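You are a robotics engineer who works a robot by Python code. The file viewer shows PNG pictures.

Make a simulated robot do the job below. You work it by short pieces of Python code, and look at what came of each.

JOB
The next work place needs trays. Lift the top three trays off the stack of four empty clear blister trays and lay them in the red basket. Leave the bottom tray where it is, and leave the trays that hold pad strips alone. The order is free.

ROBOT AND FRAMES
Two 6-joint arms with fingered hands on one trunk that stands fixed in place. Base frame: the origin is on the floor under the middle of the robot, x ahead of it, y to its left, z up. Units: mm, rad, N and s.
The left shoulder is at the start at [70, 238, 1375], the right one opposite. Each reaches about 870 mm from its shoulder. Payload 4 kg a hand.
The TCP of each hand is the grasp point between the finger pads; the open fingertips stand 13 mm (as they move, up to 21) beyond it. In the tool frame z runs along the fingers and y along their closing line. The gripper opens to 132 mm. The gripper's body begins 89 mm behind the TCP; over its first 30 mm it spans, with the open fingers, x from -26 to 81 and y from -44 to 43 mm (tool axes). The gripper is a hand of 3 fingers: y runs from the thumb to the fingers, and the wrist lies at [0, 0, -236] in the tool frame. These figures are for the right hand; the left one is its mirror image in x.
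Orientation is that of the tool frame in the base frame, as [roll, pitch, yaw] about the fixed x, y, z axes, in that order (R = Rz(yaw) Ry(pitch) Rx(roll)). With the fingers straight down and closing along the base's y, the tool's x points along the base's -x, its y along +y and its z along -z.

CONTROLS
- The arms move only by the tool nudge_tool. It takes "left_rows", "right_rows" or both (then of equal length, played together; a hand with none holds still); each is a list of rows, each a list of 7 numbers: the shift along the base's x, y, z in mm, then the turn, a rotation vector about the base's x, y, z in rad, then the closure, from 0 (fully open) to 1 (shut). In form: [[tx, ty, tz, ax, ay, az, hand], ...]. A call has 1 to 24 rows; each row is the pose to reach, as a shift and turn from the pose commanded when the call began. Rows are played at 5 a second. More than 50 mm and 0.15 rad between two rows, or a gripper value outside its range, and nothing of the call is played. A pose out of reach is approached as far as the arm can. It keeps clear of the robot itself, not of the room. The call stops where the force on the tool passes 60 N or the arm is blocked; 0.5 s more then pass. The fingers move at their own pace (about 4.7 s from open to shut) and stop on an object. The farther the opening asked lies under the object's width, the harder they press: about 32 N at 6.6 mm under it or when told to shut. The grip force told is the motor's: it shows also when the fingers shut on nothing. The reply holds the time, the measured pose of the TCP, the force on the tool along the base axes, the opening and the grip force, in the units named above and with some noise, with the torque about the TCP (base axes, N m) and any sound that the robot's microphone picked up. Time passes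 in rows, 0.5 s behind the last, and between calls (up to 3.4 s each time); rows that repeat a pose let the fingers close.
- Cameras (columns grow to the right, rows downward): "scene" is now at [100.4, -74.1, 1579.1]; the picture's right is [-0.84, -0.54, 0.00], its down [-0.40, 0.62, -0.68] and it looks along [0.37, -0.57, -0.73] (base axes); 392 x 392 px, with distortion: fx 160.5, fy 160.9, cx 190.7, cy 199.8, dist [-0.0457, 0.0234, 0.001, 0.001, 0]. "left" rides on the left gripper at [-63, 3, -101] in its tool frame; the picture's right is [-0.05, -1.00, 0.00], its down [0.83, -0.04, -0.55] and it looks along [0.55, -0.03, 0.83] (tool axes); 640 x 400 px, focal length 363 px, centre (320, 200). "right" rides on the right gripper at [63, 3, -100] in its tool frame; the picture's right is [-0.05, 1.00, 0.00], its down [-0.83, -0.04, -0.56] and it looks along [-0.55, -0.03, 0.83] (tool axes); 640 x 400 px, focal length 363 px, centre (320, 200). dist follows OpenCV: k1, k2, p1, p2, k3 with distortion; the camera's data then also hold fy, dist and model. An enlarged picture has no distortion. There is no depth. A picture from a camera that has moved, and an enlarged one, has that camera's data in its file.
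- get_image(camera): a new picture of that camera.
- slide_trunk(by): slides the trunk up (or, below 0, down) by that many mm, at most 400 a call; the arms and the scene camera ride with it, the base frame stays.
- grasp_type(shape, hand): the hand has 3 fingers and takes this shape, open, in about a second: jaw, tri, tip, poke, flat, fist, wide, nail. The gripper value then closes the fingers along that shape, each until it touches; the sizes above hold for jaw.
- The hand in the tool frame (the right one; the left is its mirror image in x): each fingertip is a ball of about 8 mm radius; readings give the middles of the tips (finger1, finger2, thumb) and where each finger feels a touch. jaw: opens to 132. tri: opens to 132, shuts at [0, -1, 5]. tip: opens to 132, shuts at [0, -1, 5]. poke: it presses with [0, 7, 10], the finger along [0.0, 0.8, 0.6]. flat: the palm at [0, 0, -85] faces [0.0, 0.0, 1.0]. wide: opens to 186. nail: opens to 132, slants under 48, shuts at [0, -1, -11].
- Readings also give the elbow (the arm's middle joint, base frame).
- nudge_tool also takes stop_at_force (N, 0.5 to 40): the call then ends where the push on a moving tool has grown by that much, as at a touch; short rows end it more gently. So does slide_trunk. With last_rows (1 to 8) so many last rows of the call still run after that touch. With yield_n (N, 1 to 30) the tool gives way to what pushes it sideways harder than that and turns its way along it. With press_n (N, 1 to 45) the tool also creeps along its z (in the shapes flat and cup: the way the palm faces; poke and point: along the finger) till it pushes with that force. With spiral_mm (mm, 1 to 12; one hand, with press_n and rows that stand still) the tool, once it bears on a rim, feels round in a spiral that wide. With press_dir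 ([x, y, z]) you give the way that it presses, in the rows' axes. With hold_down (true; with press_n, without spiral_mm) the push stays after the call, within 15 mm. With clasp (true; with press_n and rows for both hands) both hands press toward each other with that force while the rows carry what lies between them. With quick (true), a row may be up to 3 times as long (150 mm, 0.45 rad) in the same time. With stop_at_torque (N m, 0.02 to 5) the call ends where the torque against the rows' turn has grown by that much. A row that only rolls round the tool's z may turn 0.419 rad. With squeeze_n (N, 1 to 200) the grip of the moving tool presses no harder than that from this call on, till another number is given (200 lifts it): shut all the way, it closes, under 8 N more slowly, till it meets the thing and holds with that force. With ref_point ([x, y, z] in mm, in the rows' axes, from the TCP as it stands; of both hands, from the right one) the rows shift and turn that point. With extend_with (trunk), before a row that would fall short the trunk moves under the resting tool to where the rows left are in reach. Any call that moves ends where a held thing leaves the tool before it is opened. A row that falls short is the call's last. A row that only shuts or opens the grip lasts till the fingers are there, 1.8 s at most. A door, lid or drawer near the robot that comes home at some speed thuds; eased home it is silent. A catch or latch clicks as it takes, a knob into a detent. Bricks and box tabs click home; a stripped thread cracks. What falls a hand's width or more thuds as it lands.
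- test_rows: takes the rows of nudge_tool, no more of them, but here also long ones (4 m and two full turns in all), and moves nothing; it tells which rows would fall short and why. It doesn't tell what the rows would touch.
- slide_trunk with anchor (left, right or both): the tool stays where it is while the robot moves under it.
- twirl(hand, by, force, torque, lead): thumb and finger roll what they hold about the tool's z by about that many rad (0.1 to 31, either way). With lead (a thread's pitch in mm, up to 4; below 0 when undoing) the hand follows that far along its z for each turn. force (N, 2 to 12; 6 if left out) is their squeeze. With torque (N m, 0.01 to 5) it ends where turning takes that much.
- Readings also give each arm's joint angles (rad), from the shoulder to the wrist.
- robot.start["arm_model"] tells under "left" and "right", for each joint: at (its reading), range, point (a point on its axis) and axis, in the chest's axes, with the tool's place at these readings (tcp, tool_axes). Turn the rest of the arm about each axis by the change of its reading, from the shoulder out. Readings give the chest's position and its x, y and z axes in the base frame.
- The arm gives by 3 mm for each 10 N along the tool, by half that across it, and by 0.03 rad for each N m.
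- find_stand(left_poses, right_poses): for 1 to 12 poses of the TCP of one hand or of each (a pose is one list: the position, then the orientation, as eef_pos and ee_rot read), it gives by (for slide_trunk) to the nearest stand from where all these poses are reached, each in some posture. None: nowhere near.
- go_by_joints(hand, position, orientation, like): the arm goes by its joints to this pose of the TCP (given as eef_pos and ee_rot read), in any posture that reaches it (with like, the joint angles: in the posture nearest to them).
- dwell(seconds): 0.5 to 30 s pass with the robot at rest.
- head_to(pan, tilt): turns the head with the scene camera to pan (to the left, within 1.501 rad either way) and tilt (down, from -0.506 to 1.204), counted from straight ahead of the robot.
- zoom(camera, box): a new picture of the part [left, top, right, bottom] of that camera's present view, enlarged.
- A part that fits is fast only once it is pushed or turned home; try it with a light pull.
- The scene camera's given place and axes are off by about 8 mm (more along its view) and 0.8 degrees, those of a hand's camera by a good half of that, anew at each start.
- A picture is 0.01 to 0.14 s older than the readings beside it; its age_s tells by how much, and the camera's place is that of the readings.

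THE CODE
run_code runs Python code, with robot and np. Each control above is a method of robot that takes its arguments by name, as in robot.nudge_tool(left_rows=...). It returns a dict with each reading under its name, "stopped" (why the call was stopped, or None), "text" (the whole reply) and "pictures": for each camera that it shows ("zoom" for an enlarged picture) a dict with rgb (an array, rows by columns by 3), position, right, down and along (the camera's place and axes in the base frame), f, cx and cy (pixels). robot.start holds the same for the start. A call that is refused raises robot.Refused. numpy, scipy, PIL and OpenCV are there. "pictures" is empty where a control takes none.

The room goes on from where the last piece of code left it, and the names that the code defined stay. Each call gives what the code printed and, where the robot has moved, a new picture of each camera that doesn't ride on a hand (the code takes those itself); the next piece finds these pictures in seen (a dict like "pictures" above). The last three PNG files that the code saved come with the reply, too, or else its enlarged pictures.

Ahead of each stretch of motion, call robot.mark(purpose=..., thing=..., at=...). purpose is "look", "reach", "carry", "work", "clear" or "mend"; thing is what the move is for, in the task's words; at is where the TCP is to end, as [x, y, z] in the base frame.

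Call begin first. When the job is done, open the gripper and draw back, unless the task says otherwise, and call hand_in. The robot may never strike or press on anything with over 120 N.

Request:
begin()

```text
The code runs in /workdir/runs/start0.
time_s: 0.0
left_eef_pos: [543.8, 237.0, 917.3]
left_ee_rot: [3.14, -0.002, -3.142]
left_force: [-0.3, 0.7, -0.3]
left_ft_torque: [0.04, 0.03, 0.04]
left_gripper_width: 131.9
left_finger_force: 0.1
left_shape: jaw
left_fingertips: [[-12.4, 73.8, 5.2], [12.9, 73.7, 4.6], [0.2, -75.2, 4.8]]
left_joint angles: [0.429, 0.0, 0.0, 1.422, -0.002, -1.85, 1.571]
left_elbow: [229.6, 238.4, 1097.5]
right_eef_pos: [343.1, -388.2, 1013.9]
right_ee_rot: [3.14, -0.001, -3.14]
right_force: [-0.7, -0.5, -0.3]
right_ft_torque: [0.0, 0.01, 0.0]
right_gripper_width: 131.9
right_finger_force: 0.1
right_shape: jaw
right_fingertips: [[12.5, 73.9, 5.3], [-12.1, 73.9, 6.4], [0.0, -75.2, 4.0]]
right_joint angles: [-0.356, 1.428, 0.0, 2.231, 1.239, -1.377, -0.904]
right_elbow: [83.1, -556.8, 1321.7]
trunk travel left (down, up): [-821.0, 119.0]
chest position: [2.5, -0.5, 1375.1]
chest axes: [[1.0, 0.0002, -0.0021], [-0.0002, 1.0, 0.001], [0.0021, -0.001, 1.0]]
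head pan, tilt: [-0.995, 0.824]
at 0 s; pictures: scene
```

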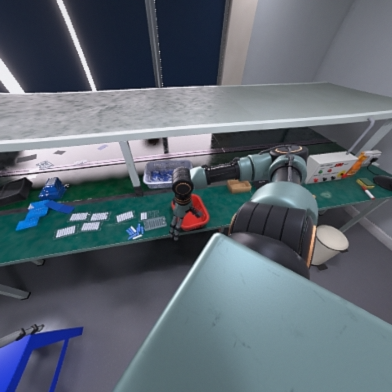

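```python
from PIL import Image
import json
print(robot.start.keys())
print(robot.start['arm_model'])
def save(p,name,scale=1):
    im=Image.fromarray(np.asarray(p['rgb']).astype(np.uint8))
    if scale!=1: im=im.resize((int(im.width*scale),int(im.height*scale)),Image.LANCZOS)
    im.save(name)
def info(p): return {k:(np.round(v,3).tolist() if k!='rgb' and not isinstance(v,str) else (v if isinstance(v,str) else v.shape)) for k,v in p.items()}
z=robot.zoom(camera='scene',box=[100,170,220,260]); print(z['text']); z0=z['pictures']['zoom']; save(z0,'z0.png'); print(info(z0))
r=robot.get_image(camera='right'); pr0=r['pictures']['right']; save(pr0,'r0.png'); print(info(pr0))
r=robot.get_image(camera='left'); pl0=r['pictures']['left']; save(pl0,'l0.png'); print(info(pl0))
```

```text
dict_keys(['stopped', 'text', 'time_s', 'left_eef_pos', 'left_ee_rot', 'left_force', 'left_ft_torque', 'left_gripper_width', 'left_finger_force', 'left_shape', 'left_fingertips', 'left_joint angles', 'left_elbow', 'right_eef_pos', 'right_ee_rot', 'right_force', 'right_ft_torque', 'right_gripper_width', 'right_finger_force', 'right_shape', 'right_fingertips', 'right_joint angles', 'right_elbow', 'trunk travel left (down, up)', 'chest position', 'chest axes', 'head pan, tilt', 'pictures', 'arm_model'])
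{'left': {'at': [0.43005, -0.0007, 0.0, 1.42192, -0.00122, -1.85075, 1.57062], 'range': [[-1.15192, 2.96706], [-0.40143, 2.56563], [0.0, 0.0], [0.03491, 2.51327], [-2.86234, 2.86234], [-2.00713, 2.00713], [-3.00197, 3.00197]], 'point': [[67.1, 169.2, 0.4], [67.1, 239.0, 0.3], [107.4, 238.8, -87.0], [228.5, 238.5, -278.2], [333.8, 238.5, -278.7], [539.8, 238.5, -218.8], [539.9, 238.5, -273.8]], 'axis': [[0.0, -1.0, 0.001], [0.9081, 0.0004, 0.4188], [0.0, 0.0, 0.0], [-0.0003, -1.0, 0.0015], [-0.9602, -0.0002, -0.2794], [0.0001, -1.0, 0.0004], [-0.0033, 0.0004, 1.0]], 'slides': [False, False, False, False, False, False, False], 'tcp': [540.5, 238.4, -455.1], 'tool_axes': [[-1.0, 0.0002, -0.0033], [0.0002, 1.0, -0.0004], [0.0033, -0.0004, -1.0]]}, 'right': {'at': [-0.35552, 1.4275, 0.0, 2.2314, 1.23918, -1.37619, -0.90356], 'range': [[-1.15192, 2.96706], [-0.40143, 2.56563], [0.0, 0.0], [0.03491, 2.51327], [-2.86234, 2.86234], [-2.00713, 2.00713], [-3.00197, 3.00197]], 'point': [[67.1, -166.5, 0.7], [67.1, -236.3, 0.8], [62.3, -331.5, -12.0], [79.3, -553.7, -52.2], [173.2, -515.8, -81.0], [338.6, -385.5, -122.2], [338.8, -385.6, -177.2]], 'axis': [[0.0, -1.0, 0.001], [-0.9382, 0.0003, 0.3461], [0.0, 0.0, 0.0], [0.3426, -0.1419, 0.9287], [0.7711, 0.6071, -0.1917], [0.6189, -0.7854, 0.0023], [0.0028, -0.0008, -1.0]], 'slides': [False, False, False, False, False, False, False], 'tcp': [339.3, -385.7, -358.5], 'tool_axes': [[-1.0, -0.0002, -0.0028], [-0.0002, 1.0, -0.0008], [0.0028, -0.0008, -1.0]]}}
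3.22 times; it has an f, cx and cy of its own
{'position': [100.4, -74.1, 1579.1], 'right': [-0.839, -0.544, 0.001], 'down': [-0.401, 0.616, -0.678], 'along': [0.368, -0.569, -0.735], 'f': 516.5, 'cx': 297.0, 'cy': 146.3, 'age_s': 0.024, 'rgb': (392, 392, 3)}
{'position': [280.4, -384.5, 1114.9], 'right': [0.052, 0.999, 0.002], 'down': [0.831, -0.044, 0.554], 'along': [0.554, -0.027, -0.832], 'f': 363.1, 'cx': 320.0, 'cy': 200.0, 'age_s': 0.03, 'rgb': (400, 640, 3)}
{'position': [607.2, 240.8, 1017.6], 'right': [0.053, -0.998, -0.002], 'down': [-0.831, -0.046, 0.555], 'along': [-0.554, -0.027, -0.832], 'f': 363.1, 'cx': 320.0, 'cy': 200.0, 'age_s': 0.047, 'rgb': (400, 640, 3)}
at 0 s; pictures: z0.png, r0.png, l0.png
```

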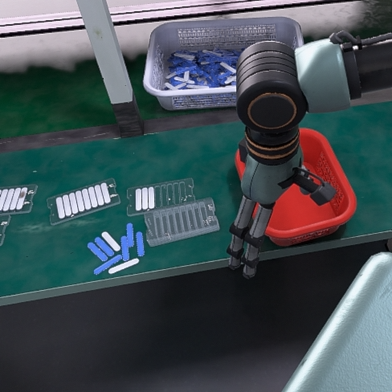

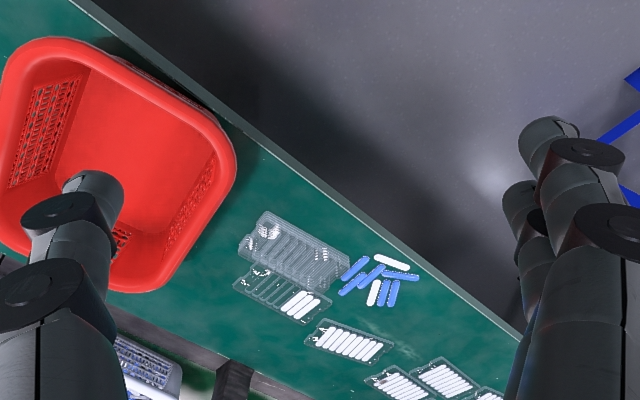

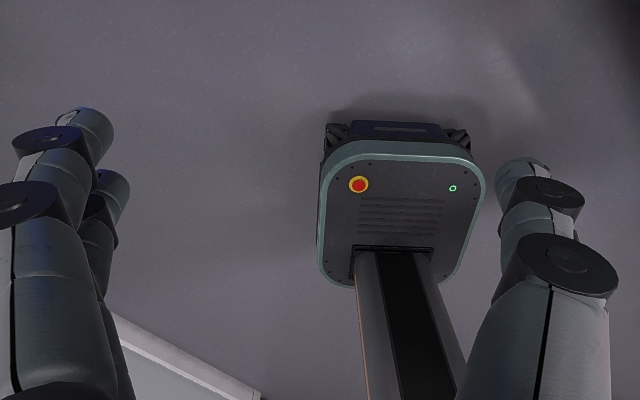

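```python
z=robot.zoom(camera='scene',box=[135,210,175,250]); z1=z['pictures']['zoom']; save(z1,'z1.png',2.5); print(info(z1))
z=robot.zoom(camera='right',box=[220,195,380,325]); z2=z['pictures']['zoom']; save(z2,'z2.png',2); print(info(z2))
z=robot.zoom(camera='right',box=[230,205,360,300]); z3=z['pictures']['zoom']; save(z3,'z3.png',2); print(info(z3))
```

```text
{'position': [100.4, -74.1, 1579.1], 'right': [-0.839, -0.544, 0.001], 'down': [-0.401, 0.616, -0.678], 'along': [0.368, -0.569, -0.735], 'f': 1552.7, 'cx': 544.2, 'cy': -97.7, 'age_s': 0.024, 'rgb': (392, 392, 3)}
{'position': [280.4, -384.5, 1114.9], 'right': [0.052, 0.999, 0.002], 'down': [0.831, -0.044, 0.554], 'along': [0.554, -0.027, -0.832], 'f': 1117.3, 'cx': 381.5, 'cy': 15.4, 'age_s': 0.03, 'rgb': (400, 640, 3)}
{'position': [280.4, -384.5, 1114.9], 'right': [0.052, 0.999, 0.002], 'down': [0.831, -0.044, 0.554], 'along': [0.554, -0.027, -0.832], 'f': 1529.0, 'cx': 425.3, 'cy': -21.1, 'age_s': 0.03, 'rgb': (400, 640, 3)}
at 0 s; pictures: z1.png, z2.png, z3.png
```

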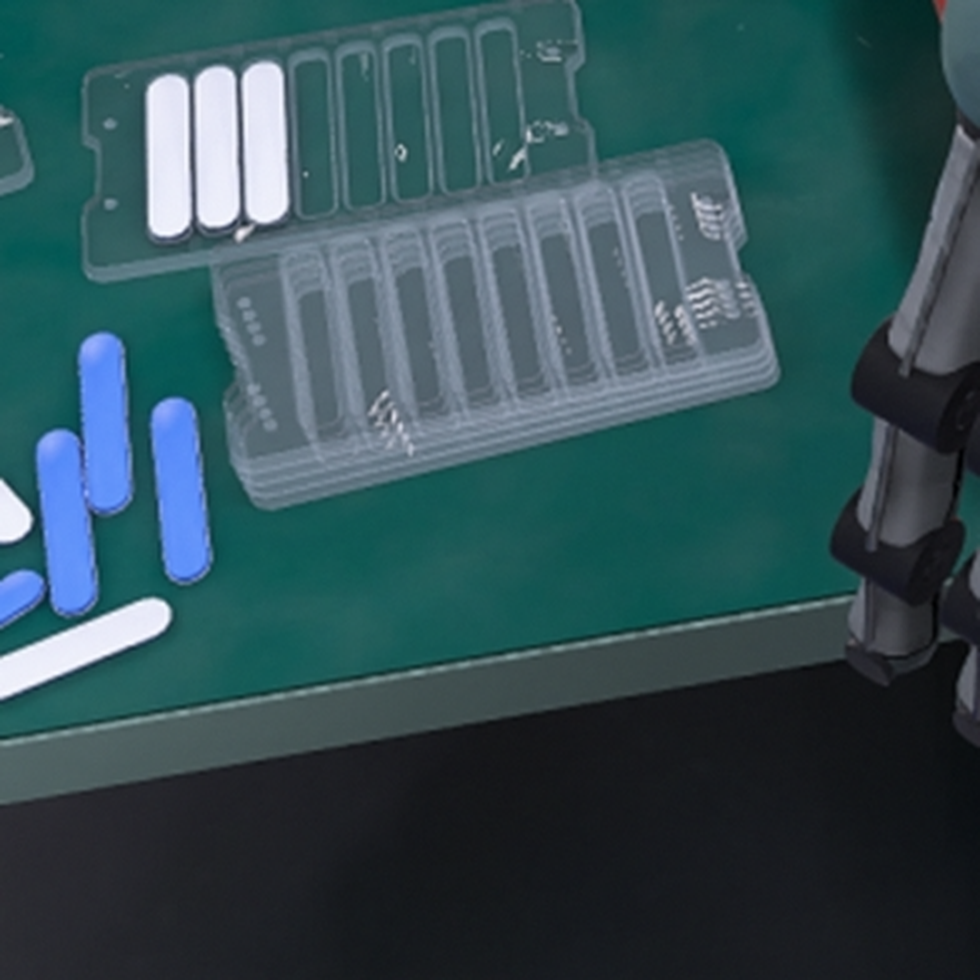

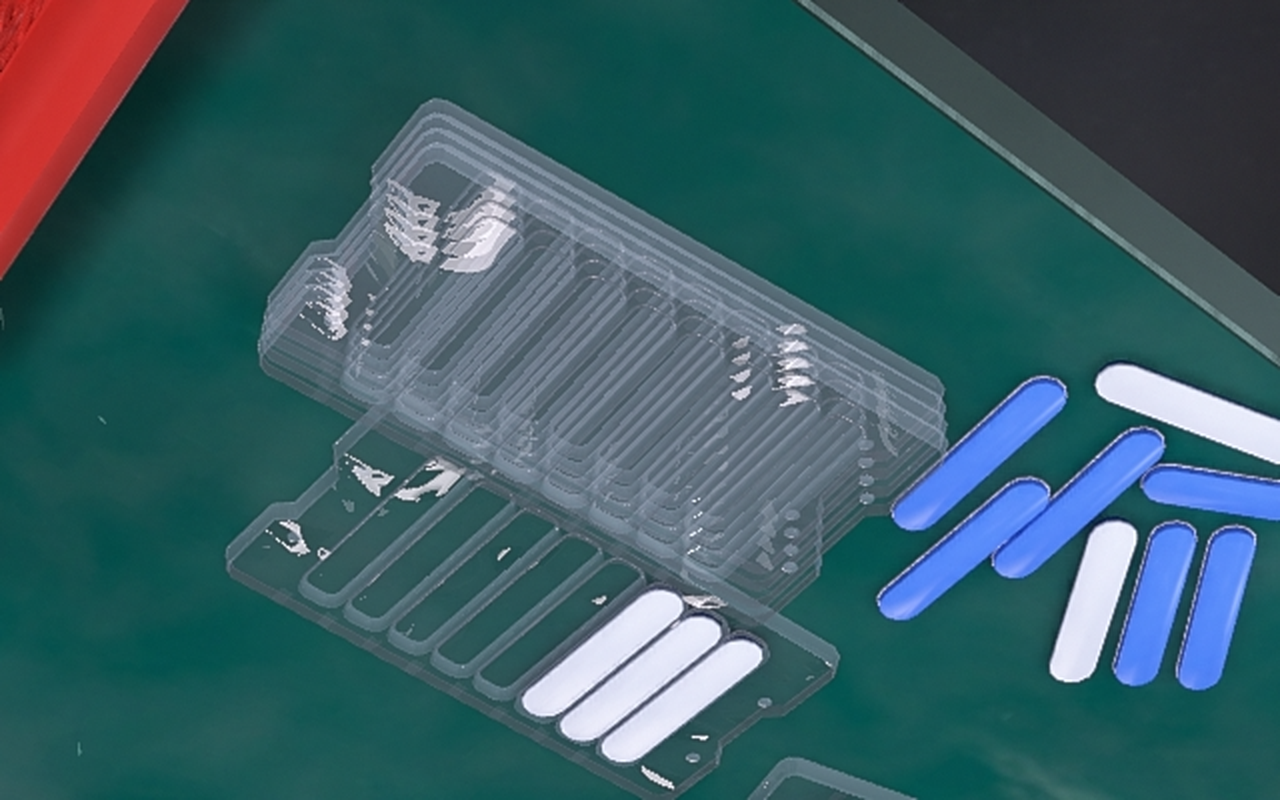

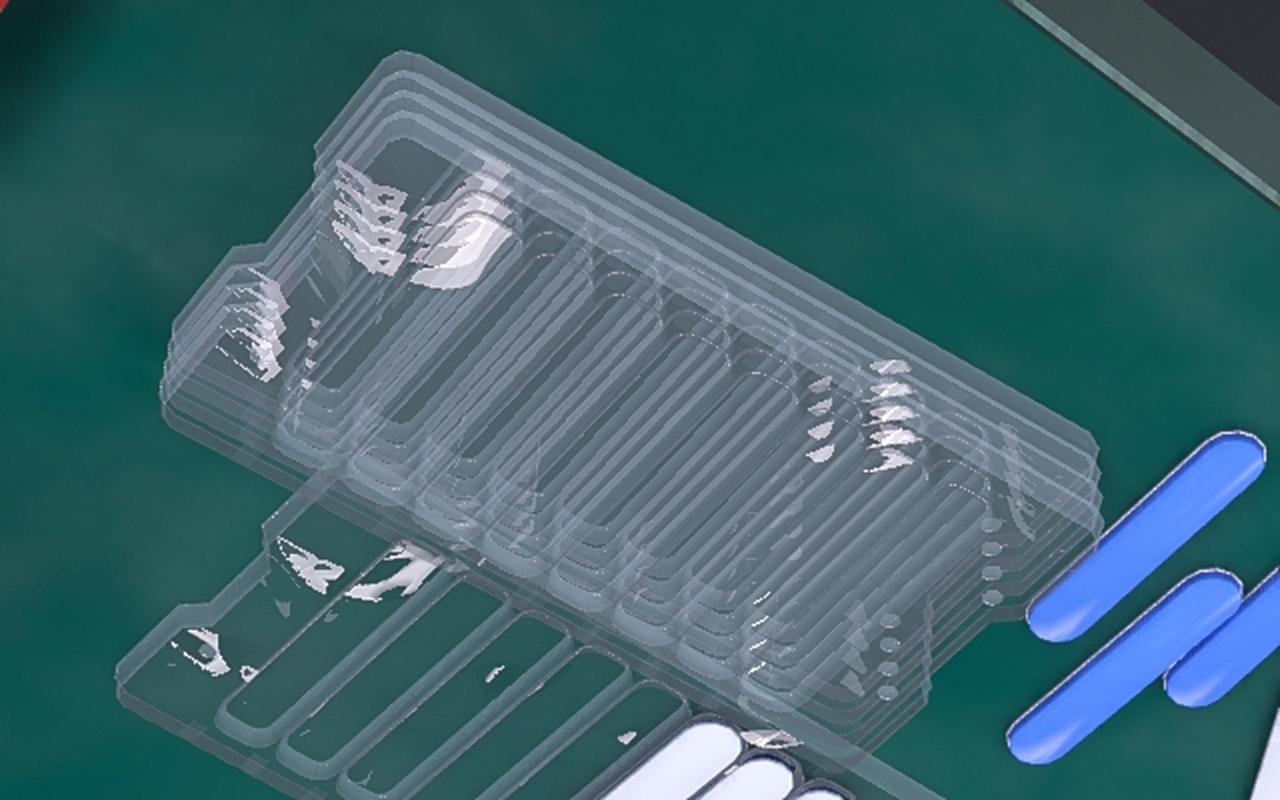

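```python
def ray(p,u,v,s=1):
    u=(u+0.5)/s-0.5; v=(v+0.5)/s-0.5
    d=np.array(p['along'])+np.array(p['right'])*(u-p['cx'])/p['f']+np.array(p['down'])*(v-p['cy'])/p['f']
    return np.array(p['position'],float),d/np.linalg.norm(d)
def tri(*rays):
    A=np.zeros((3,3));b=np.zeros(3)
    for o,d in rays:
        M=np.eye(3)-np.outer(d,d);A+=M;b+=M@o
    x=np.linalg.solve(A,b)
    return x,[np.linalg.norm(np.cross(x-o,d)) for o,d in rays]
def onz(r,z):
    o,d=r; return o+d*(z-o[2])/d[2]
def proj(p,X,s=1):
    d=np.array(X,float)-np.array(p['position']); zz=d@np.array(p['along'])
    return np.array([(p['cx']+p['f']*(d@np.array(p['right']))/zz+.5)*s-.5,(p['cy']+p['f']*(d@np.array(p['down']))/zz+.5)*s-.5])
np.set_printoptions(precision=2,suppress=True)
prs=[((168,158),(682,700)),((216,147),(640,678)),((264,143),(602,653)),((182,490),(980,453)),((105,423),(963,548)),((155,615),(1113,380)),
((243,303),(790,567)),((248,316),(790,550)),((253,328),(790,533)),((258,340),(791,516)),((253,390),(866,498)),((259,402),(866,480)),((264,413),(866,462)),((270,425),(866,444))]
for a,b in prs: print(tri(ray(z1,*a,2.5),ray(z2,*b,2)))
```

```text
(array([ 696.78, -421.39,  763.35]), [np.float64(4.954315361701642), np.float64(4.954315361701859)])
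(array([ 688.44, -430.61,  763.65]), [np.float64(4.820430474549053), np.float64(4.820430474549019)])
(array([ 678.48, -438.34,  764.32]), [np.float64(5.022852967476504), np.float64(5.022852967476425)])
(array([ 627.2 , -351.94,  755.99]), [np.float64(5.074358007449399), np.float64(5.074358007449342)])
(array([ 656.83, -355.62,  756.07]), [np.float64(4.922048124224846), np.float64(4.922048124225019)])
(array([ 609.36, -323.5 ,  753.54]), [np.float64(5.022961115630879), np.float64(5.0229611156309515)])
(array([ 641.07, -393.97,  774.53]), [np.float64(5.072779760683204), np.float64(5.072779760683271)])
(array([ 640.64, -393.8 ,  769.77]), [np.float64(5.290096653152942), np.float64(5.290096653153006)])
(array([ 640.27, -393.71,  765.01]), [np.float64(5.372012306495542), np.float64(5.372012306495788)])
(array([ 639.64, -393.44,  760.53]), [np.float64(5.37954126243995), np.float64(5.3795412624399015)])
(array([ 622.38, -377.07,  772.8 ]), [np.float64(5.346892117302309), np.float64(5.346892117302089)])
(array([ 621.55, -376.91,  768.33]), [np.float64(5.3368616525804615), np.float64(5.3368616525806525)])
(array([ 621.2 , -376.84,  763.49]), [np.float64(5.1695725352306585), np.float64(5.169572535230641)])
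(array([ 620.39, -376.69,  758.88]), [np.float64(5.133561457118871), np.float64(5.133561457118738)])
at 0 s; pictures: none, as the robot has not moved
```

```python
import cv2
def ortho(p,z,cx,cy,half,res,name,grid=20,ang=0):
    n=int(2*half/res)
    a=(np.arange(n)-n/2)*res
    U,V=np.meshgrid(a,a)
    c,s=np.cos(ang),np.sin(ang)
    X=cx+c*U+s*V; Y=cy+s*U-c*V
    P=np.stack([X,Y,np.full_like(X,z)],-1)-np.array(p['position'])
    zz=P@np.array(p['along'])
    u=p['cx']+p['f']*(P@np.array(p['right']))/zz; v=p['cy']+p['f']*(P@np.array(p['down']))/zz
    im=cv2.remap(np.asarray(p['rgb']).astype(np.uint8),u.astype(np.float32),v.astype(np.float32),cv2.INTER_CUBIC)
    im=np.ascontiguousarray(im)
    if grid:
        for g in np.arange(-int(half/grid)*grid,half,grid):
            k=int(n/2+g/res)
            cv2.line(im,(k,0),(k,10),(255,255,0),1);cv2.line(im,(0,k),(10,k),(255,255,0),1)
            cv2.putText(im,str(int(g+(cx if ang==0 else 0))),(k-12,24),0,0.35,(255,255,0));cv2.putText(im,str(int(-g+(cy if ang==0 else 0))),(12,k+4),0,0.35,(255,255,0))
            for g2 in np.arange(-int(half/grid)*grid,half,grid):
                cv2.circle(im,(k,int(n/2+g2/res)),1,(255,255,0),-1)
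    Image.fromarray(im).save(name)
ortho(pr0,755,520,-520,320,0.64,'o1.png',40)
ortho(z2,755,620,-440,130,0.26,'o2.png',20)
ortho(z0,755,520,-520,320,0.64,'o3.png',40)
```

```text
at 0 s; pictures: o1.png, o2.png, o3.png
```

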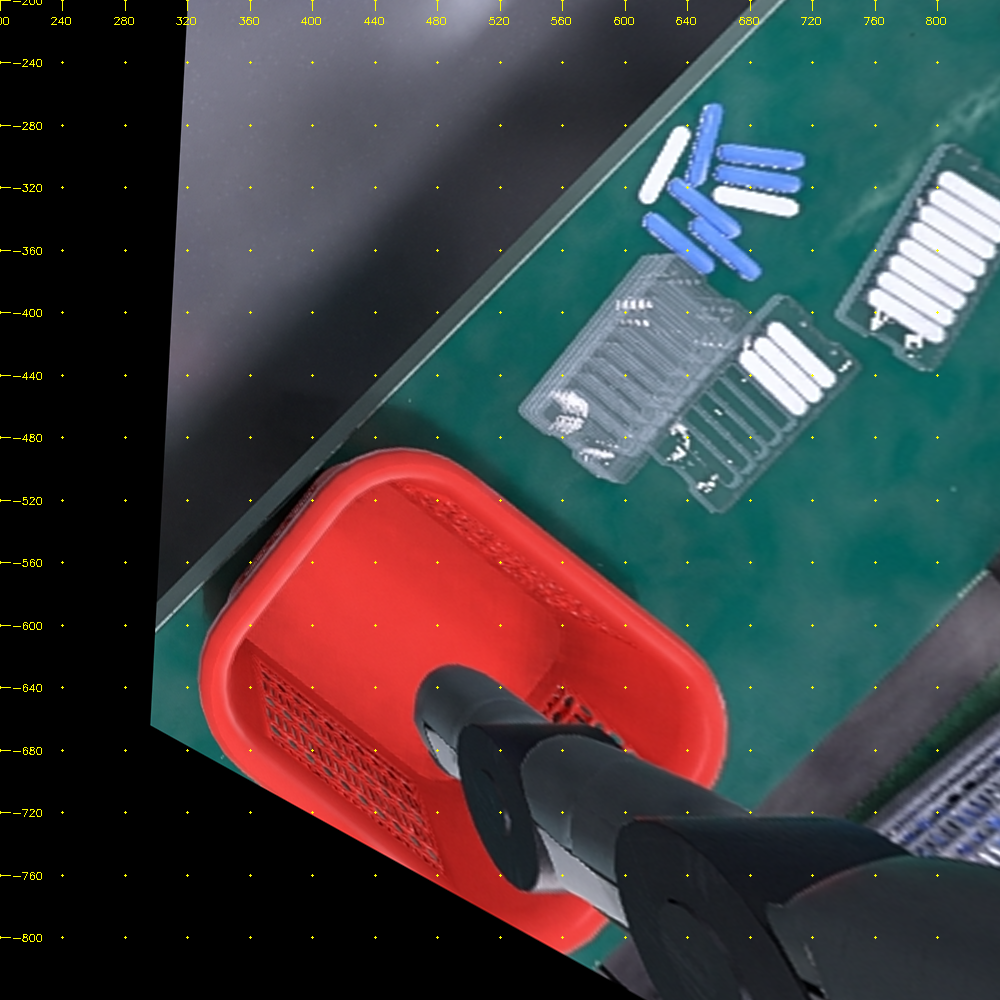

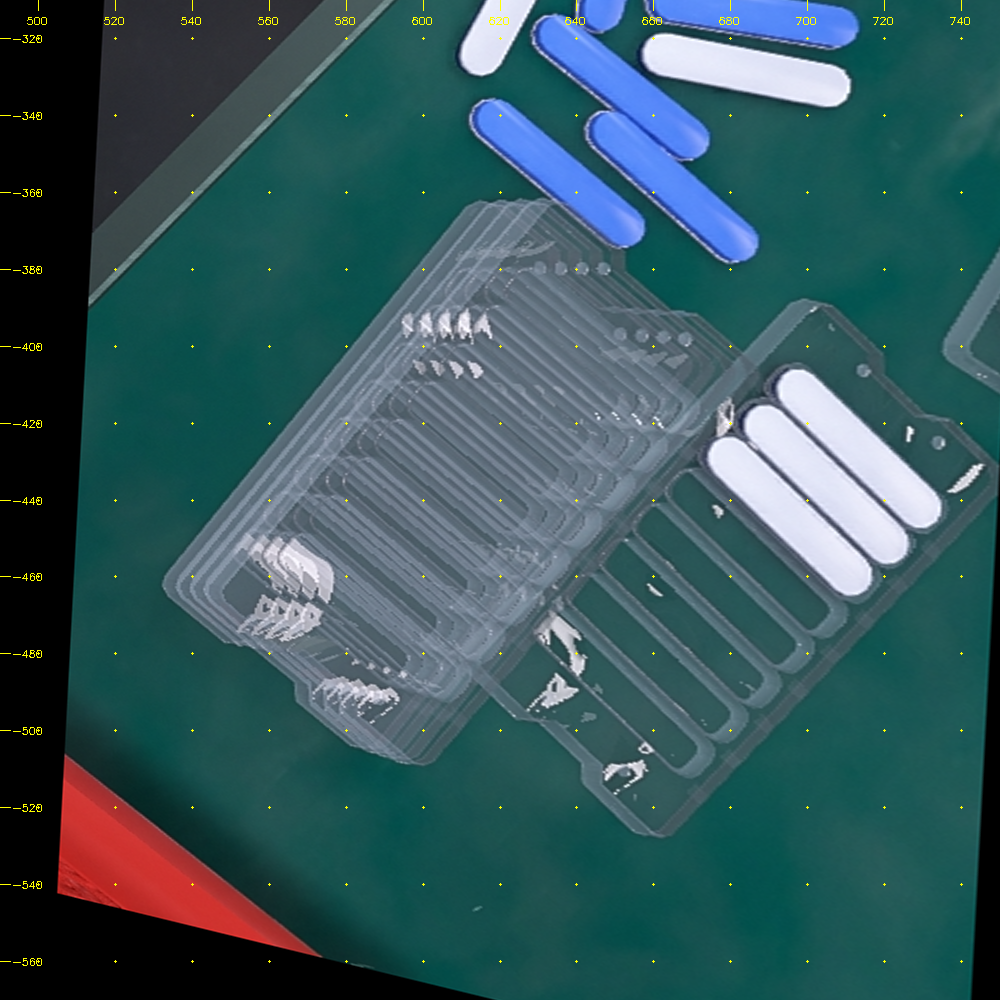

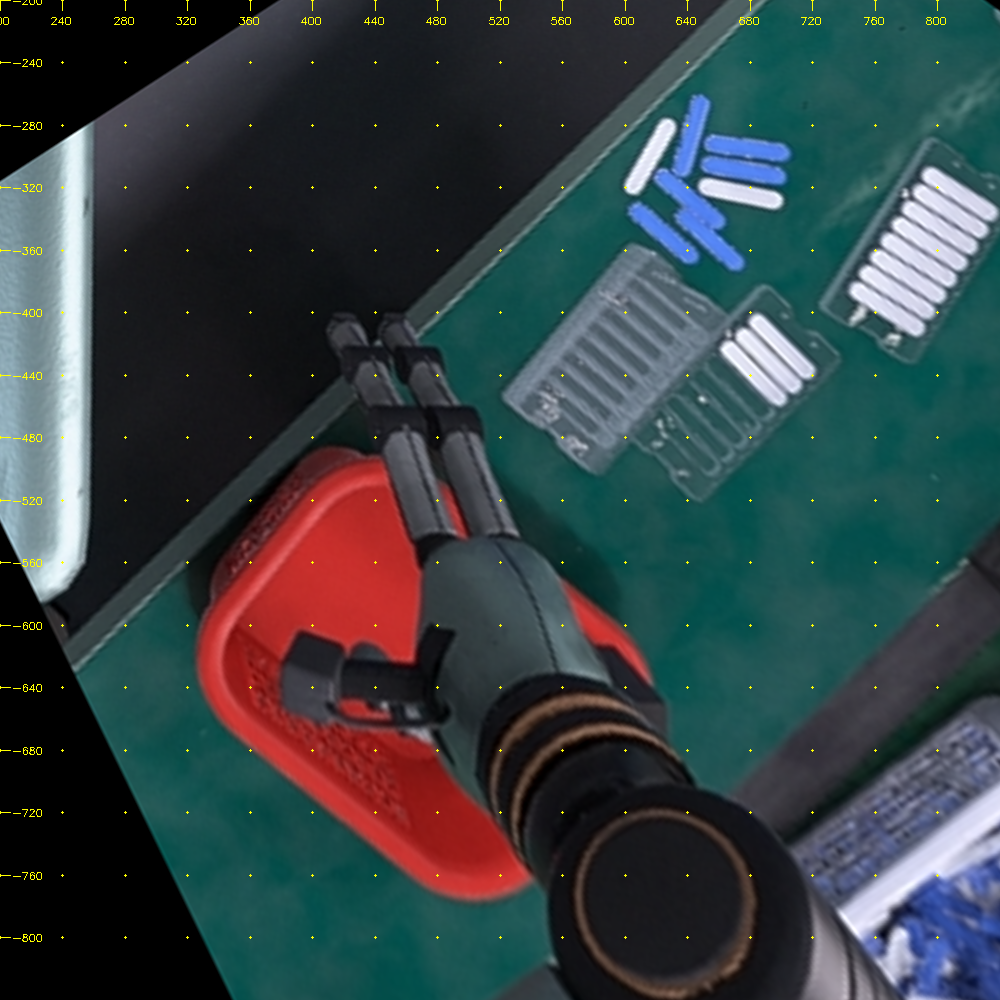

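```python
z=robot.zoom(camera='right',box=[225,205,321,285]); z4=z['pictures']['zoom']; save(z4,'z4.png',2); print(info(z4))
z=robot.zoom(camera='right',box=[275,240,371,305]); z5=z['pictures']['zoom']; save(z5,'z5.png',2); print(info(z5))
z=robot.zoom(camera='scene',box=[155,195,220,260]); z6=z['pictures']['zoom']; save(z6,'z6.png',2.5); print(info(z6))
```

```text
{'position': [280.4, -384.5, 1114.9], 'right': [0.052, 0.999, 0.002], 'down': [0.831, -0.044, 0.554], 'along': [0.554, -0.027, -0.832], 'f': 1815.6, 'cx': 555.0, 'cy': -25.0, 'age_s': 0.03, 'rgb': (400, 640, 3)}
{'position': [280.4, -384.5, 1114.9], 'right': [0.052, 0.999, 0.002], 'down': [0.831, -0.044, 0.554], 'along': [0.554, -0.027, -0.832], 'f': 2234.6, 'cx': 301.5, 'cy': -246.2, 'age_s': 0.03, 'rgb': (400, 640, 3)}
{'position': [100.4, -74.1, 1579.1], 'right': [-0.839, -0.544, 0.001], 'down': [-0.401, 0.616, -0.678], 'along': [0.368, -0.569, -0.735], 'f': 961.0, 'cx': 215.4, 'cy': 29.2, 'age_s': 0.024, 'rgb': (392, 392, 3)}
at 0 s; pictures: z4.png, z5.png, z6.png
```

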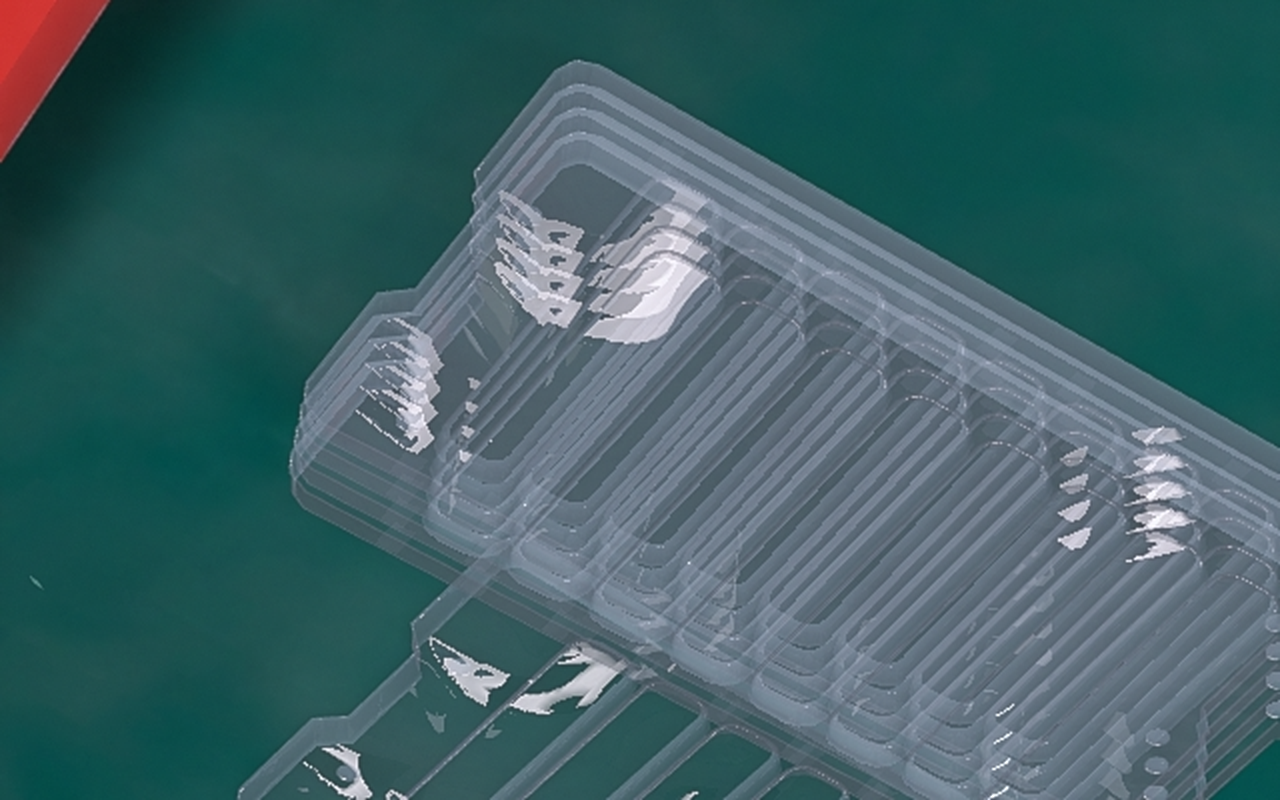

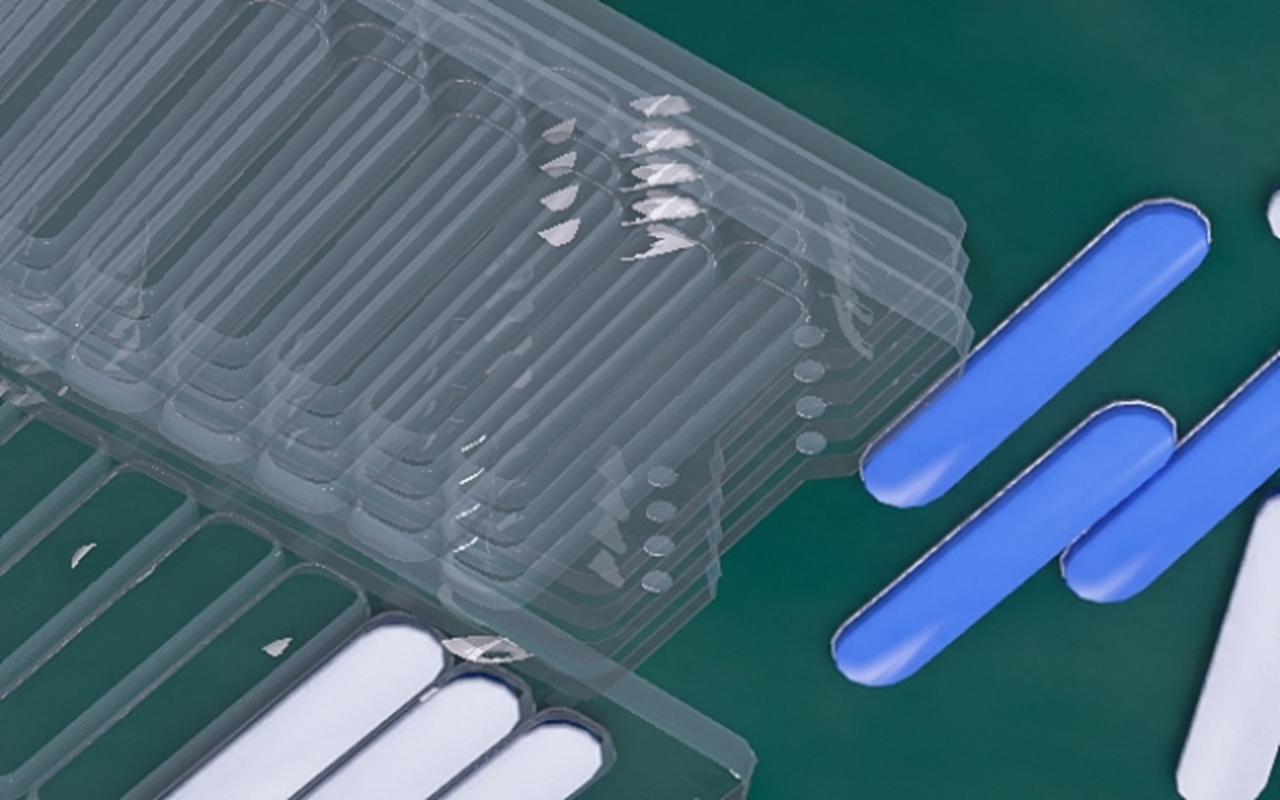

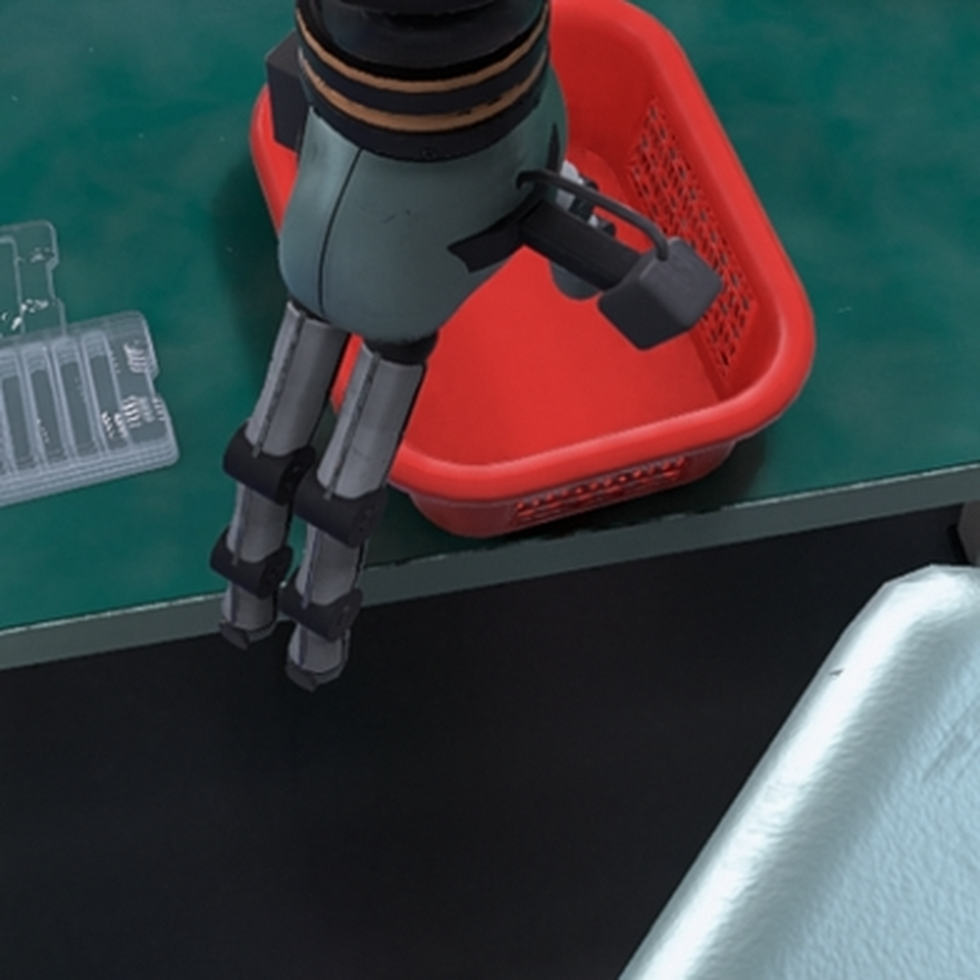

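```python
z=robot.zoom(camera='right',box=[480,100,640,250]); z7=z['pictures']['zoom']; save(z7,'z7.png',2); print(info(z7))
z=robot.zoom(camera='right',box=[0,20,260,310]); z8=z['pictures']['zoom']; save(z8,'z8.png',2); print(info(z8))
z=robot.zoom(camera='scene',box=[60,70,260,270]); z9=z['pictures']['zoom']; save(z9,'z9.png',2.5); print(info(z9))
```

```text
{'position': [280.4, -384.5, 1114.9], 'right': [0.052, 0.999, 0.002], 'down': [0.831, -0.044, 0.554], 'along': [0.554, -0.027, -0.832], 'f': 968.3, 'cx': -213.3, 'cy': 266.7, 'age_s': 0.03, 'rgb': (400, 640, 3)}
{'position': [280.4, -384.5, 1114.9], 'right': [0.052, 0.999, 0.002], 'down': [0.831, -0.044, 0.554], 'along': [0.554, -0.027, -0.832], 'f': 500.9, 'cx': 441.4, 'cy': 248.3, 'age_s': 0.03, 'rgb': (400, 640, 3)}
{'position': [100.4, -74.1, 1579.1], 'right': [-0.839, -0.544, 0.001], 'down': [-0.401, 0.616, -0.678], 'along': [0.368, -0.569, -0.735], 'f': 307.5, 'cx': 256.4, 'cy': 254.5, 'age_s': 0.024, 'rgb': (392, 392, 3)}
at 0 s; pictures: z7.png, z8.png, z9.png
```

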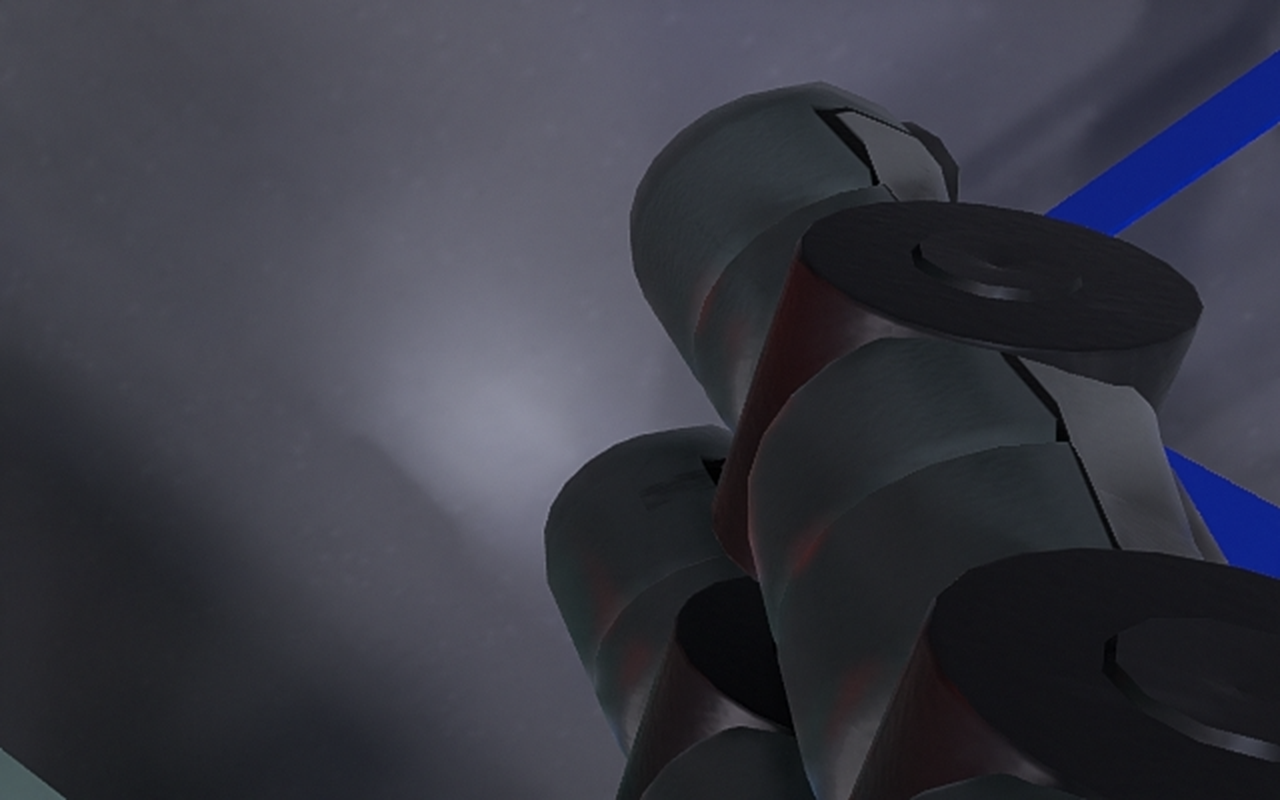

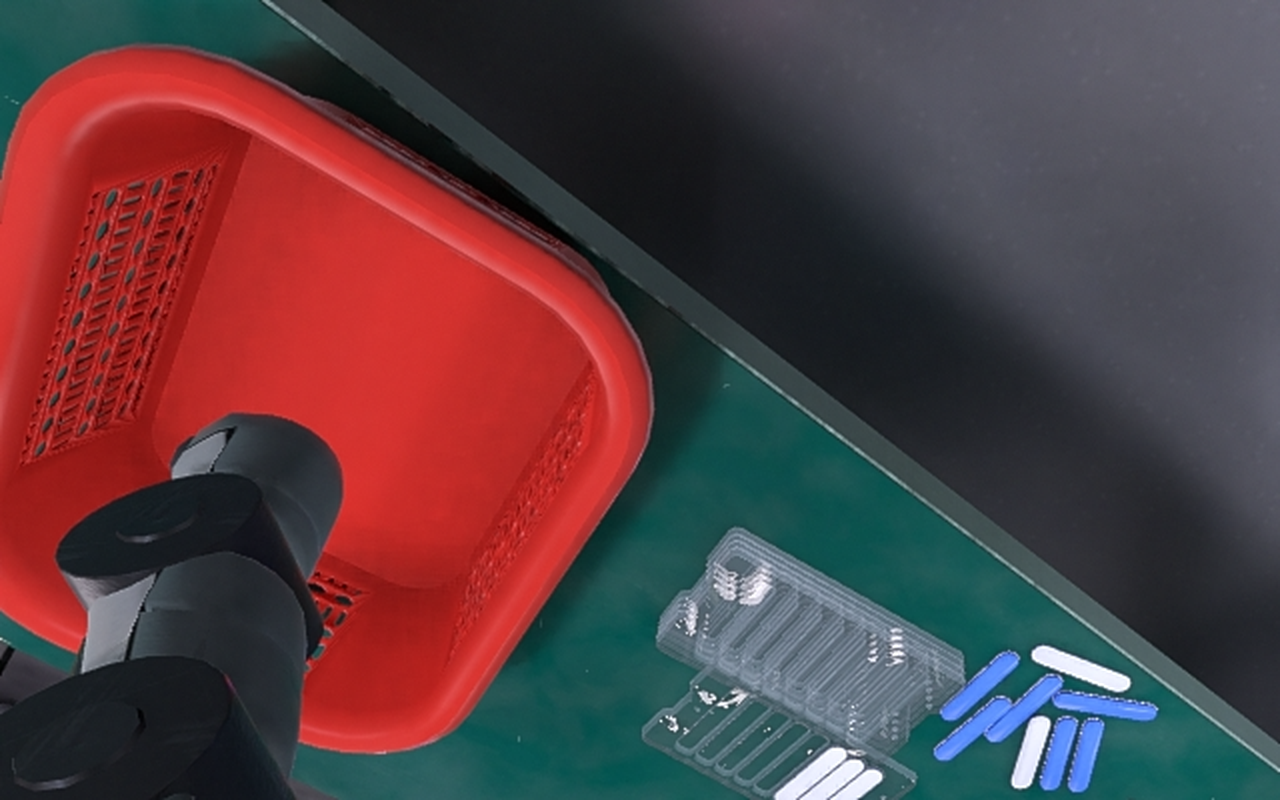

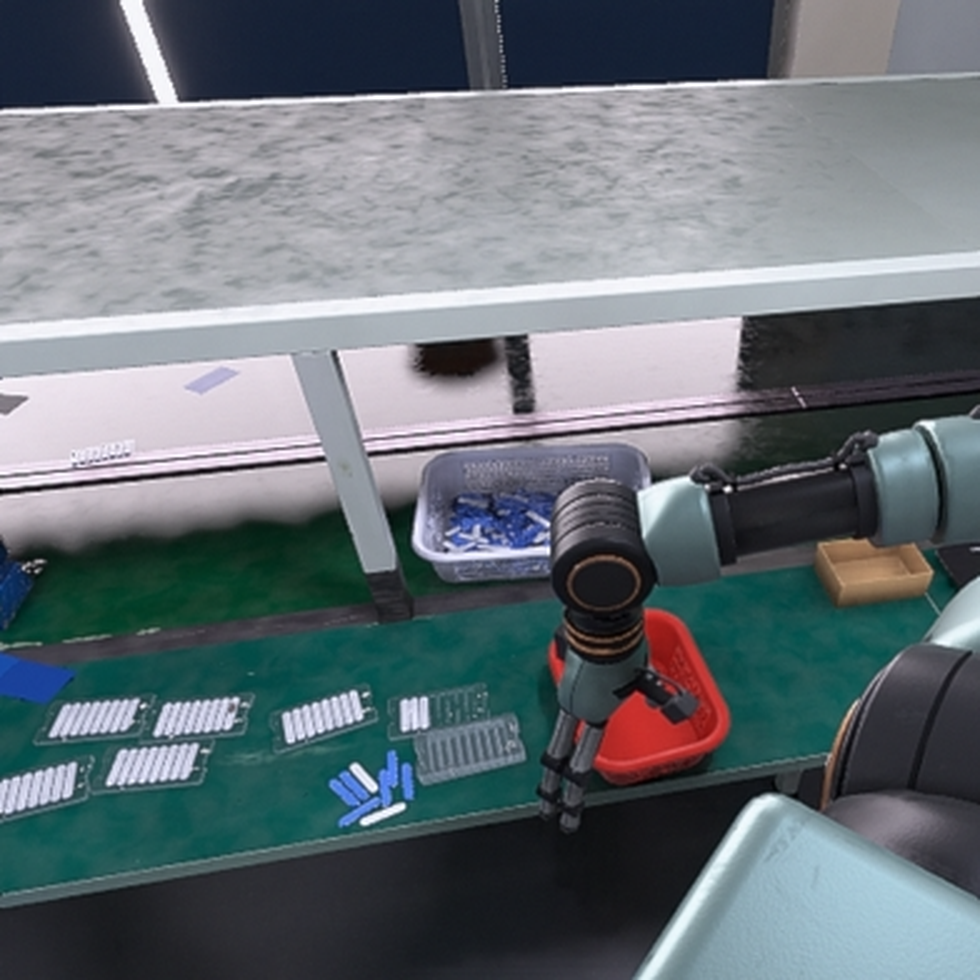

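```python
pb=onz(ray(z9,394,621,2.5),755); print('post base',pb)
o,d=ray(z9,315,352,2.5); t=((pb-o)[:2]@d[:2])/(d[:2]@d[:2]); print('post top',o+t*d)
for zz in (810,830):
    ortho(z8,zz,460,-600,200,0.4,f'b{zz}.png',20); ortho(z6,zz,460-9,-600+5,200,0.4,f'c{zz}.png',20)
    Image.blend(Image.open(f'b{zz}.png'),Image.open(f'c{zz}.png'),0.5).save(f'm{zz}.png')
from scipy.spatial.transform import Rotation as Rot
def Rtool(phi): return Rot.from_euler('z',phi,degrees=True)*Rot.from_euler('xyz',[np.pi,0,np.pi])
def pose(p,phi): return list(map(float,p))+Rtool(phi).as_euler('xyz').tolist()
cur=np.array(robot.start['right_eef_pos'])
for P,phi in [((600,-435,770),51),((600,-435,770),-39),((600,-435,770),141),((460,-615,770),-39),((460,-615,770),51),((460,-615,770),141),((460,-615,770),-129)]:
    try:
        r=robot.test_rows(right_rows=[list(np.array(P)-cur)+[0,0,np.radians(phi),0]]); print(P,phi,r['text'])
    except Exception as e: print(e)
    print(robot.find_stand(right_poses=[pose(P,phi)])['text'])
```

```text
post base [ 839.52 -538.96  755.  ]
post top [ 832.83 -549.27 1173.05]
(600, -435, 770) 51 right hand would fall short: row 1 (row 1: the arm is stretched; short by 35.0 mm and 0.087 rad; the last pose is in reach with the trunk moved by -200.0 mm; with extend_with the robot looks for a place from which the rows are in reach)
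right fingertips at the last pose, as now bent (base frame): [[534.0, -397.0, 766.0], [549.0, -378.0, 766.0], [657.0, -481.0, 767.0]]
by: -300.0
(600, -435, 770) -39 right hand would fall short: row 1 (row 1: the arm is stretched; short by 35.0 mm and 0.07 rad; the last pose is in reach with the trunk moved by -200.0 mm; with extend_with the robot looks for a place from which the rows are in reach)
right fingertips at the last pose, as now bent (base frame): [[636.0, -369.0, 766.0], [655.0, -384.0, 766.0], [551.0, -492.0, 767.0]]
by: -300.0
(600, -435, 770) 141 right hand would fall short: row 1 (row 1: joint 6 at its end (1 is at the shoulder); short by 158.0 mm and 1.082 rad; the last pose is in reach with the trunk moved by -200.0 mm; with extend_with the robot looks for a place from which the rows are in reach)
right fingertips at the last pose, as now bent (base frame): [[561.0, -499.0, 766.0], [543.0, -484.0, 766.0], [646.0, -376.0, 767.0]]
by: -300.0
(460, -615, 770) -39 right hand would fall short: row 1 (row 1: the arm is stretched; short by 17.0 mm and 0.035 rad; the last pose is in reach with the trunk moved by -150.0 mm; with extend_with the robot looks for a place from which the rows are in reach)
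right fingertips at the last pose, as now bent (base frame): [[496.0, -549.0, 766.0], [515.0, -564.0, 766.0], [411.0, -672.0, 767.0]]
by: -300.0
(460, -615, 770) 51 right hand would fall short: row 1 (row 1: joint 6 at its end (1 is at the shoulder); short by 22.0 mm and 0.052 rad; the last pose is in reach with the trunk moved by -150.0 mm; with extend_with the robot looks for a place from which the rows are in reach)
right fingertips at the last pose, as now bent (base frame): [[394.0, -577.0, 766.0], [409.0, -558.0, 766.0], [517.0, -661.0, 767.0]]
by: -300.0
(460, -615, 770) 141 right hand would fall short: row 1 (row 1: joint 6 at its end (1 is at the shoulder); short by 155.0 mm and 1.082 rad; the last pose is in reach with the trunk moved by -150.0 mm; with extend_with the robot looks for a place from which the rows are in reach)
right fingertips at the last pose, as now bent (base frame): [[421.0, -679.0, 766.0], [403.0, -664.0, 766.0], [506.0, -556.0, 767.0]]
by: -300.0
(460, -615, 770) -129 right hand would fall short: row 1 (row 1: the arm is stretched; short by 16.0 mm and 0.087 rad; the last pose is in reach with the trunk moved by -150.0 mm; with extend_with the robot looks for a place from which the rows are in reach)
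right fingertips at the last pose, as now bent (base frame): [[524.0, -651.0, 766.0], [509.0, -670.0, 766.0], [400.0, -567.0, 767.0]]
by: -300.0
at 0 s; pictures: scene, b830.png, c830.png, m830.png
```

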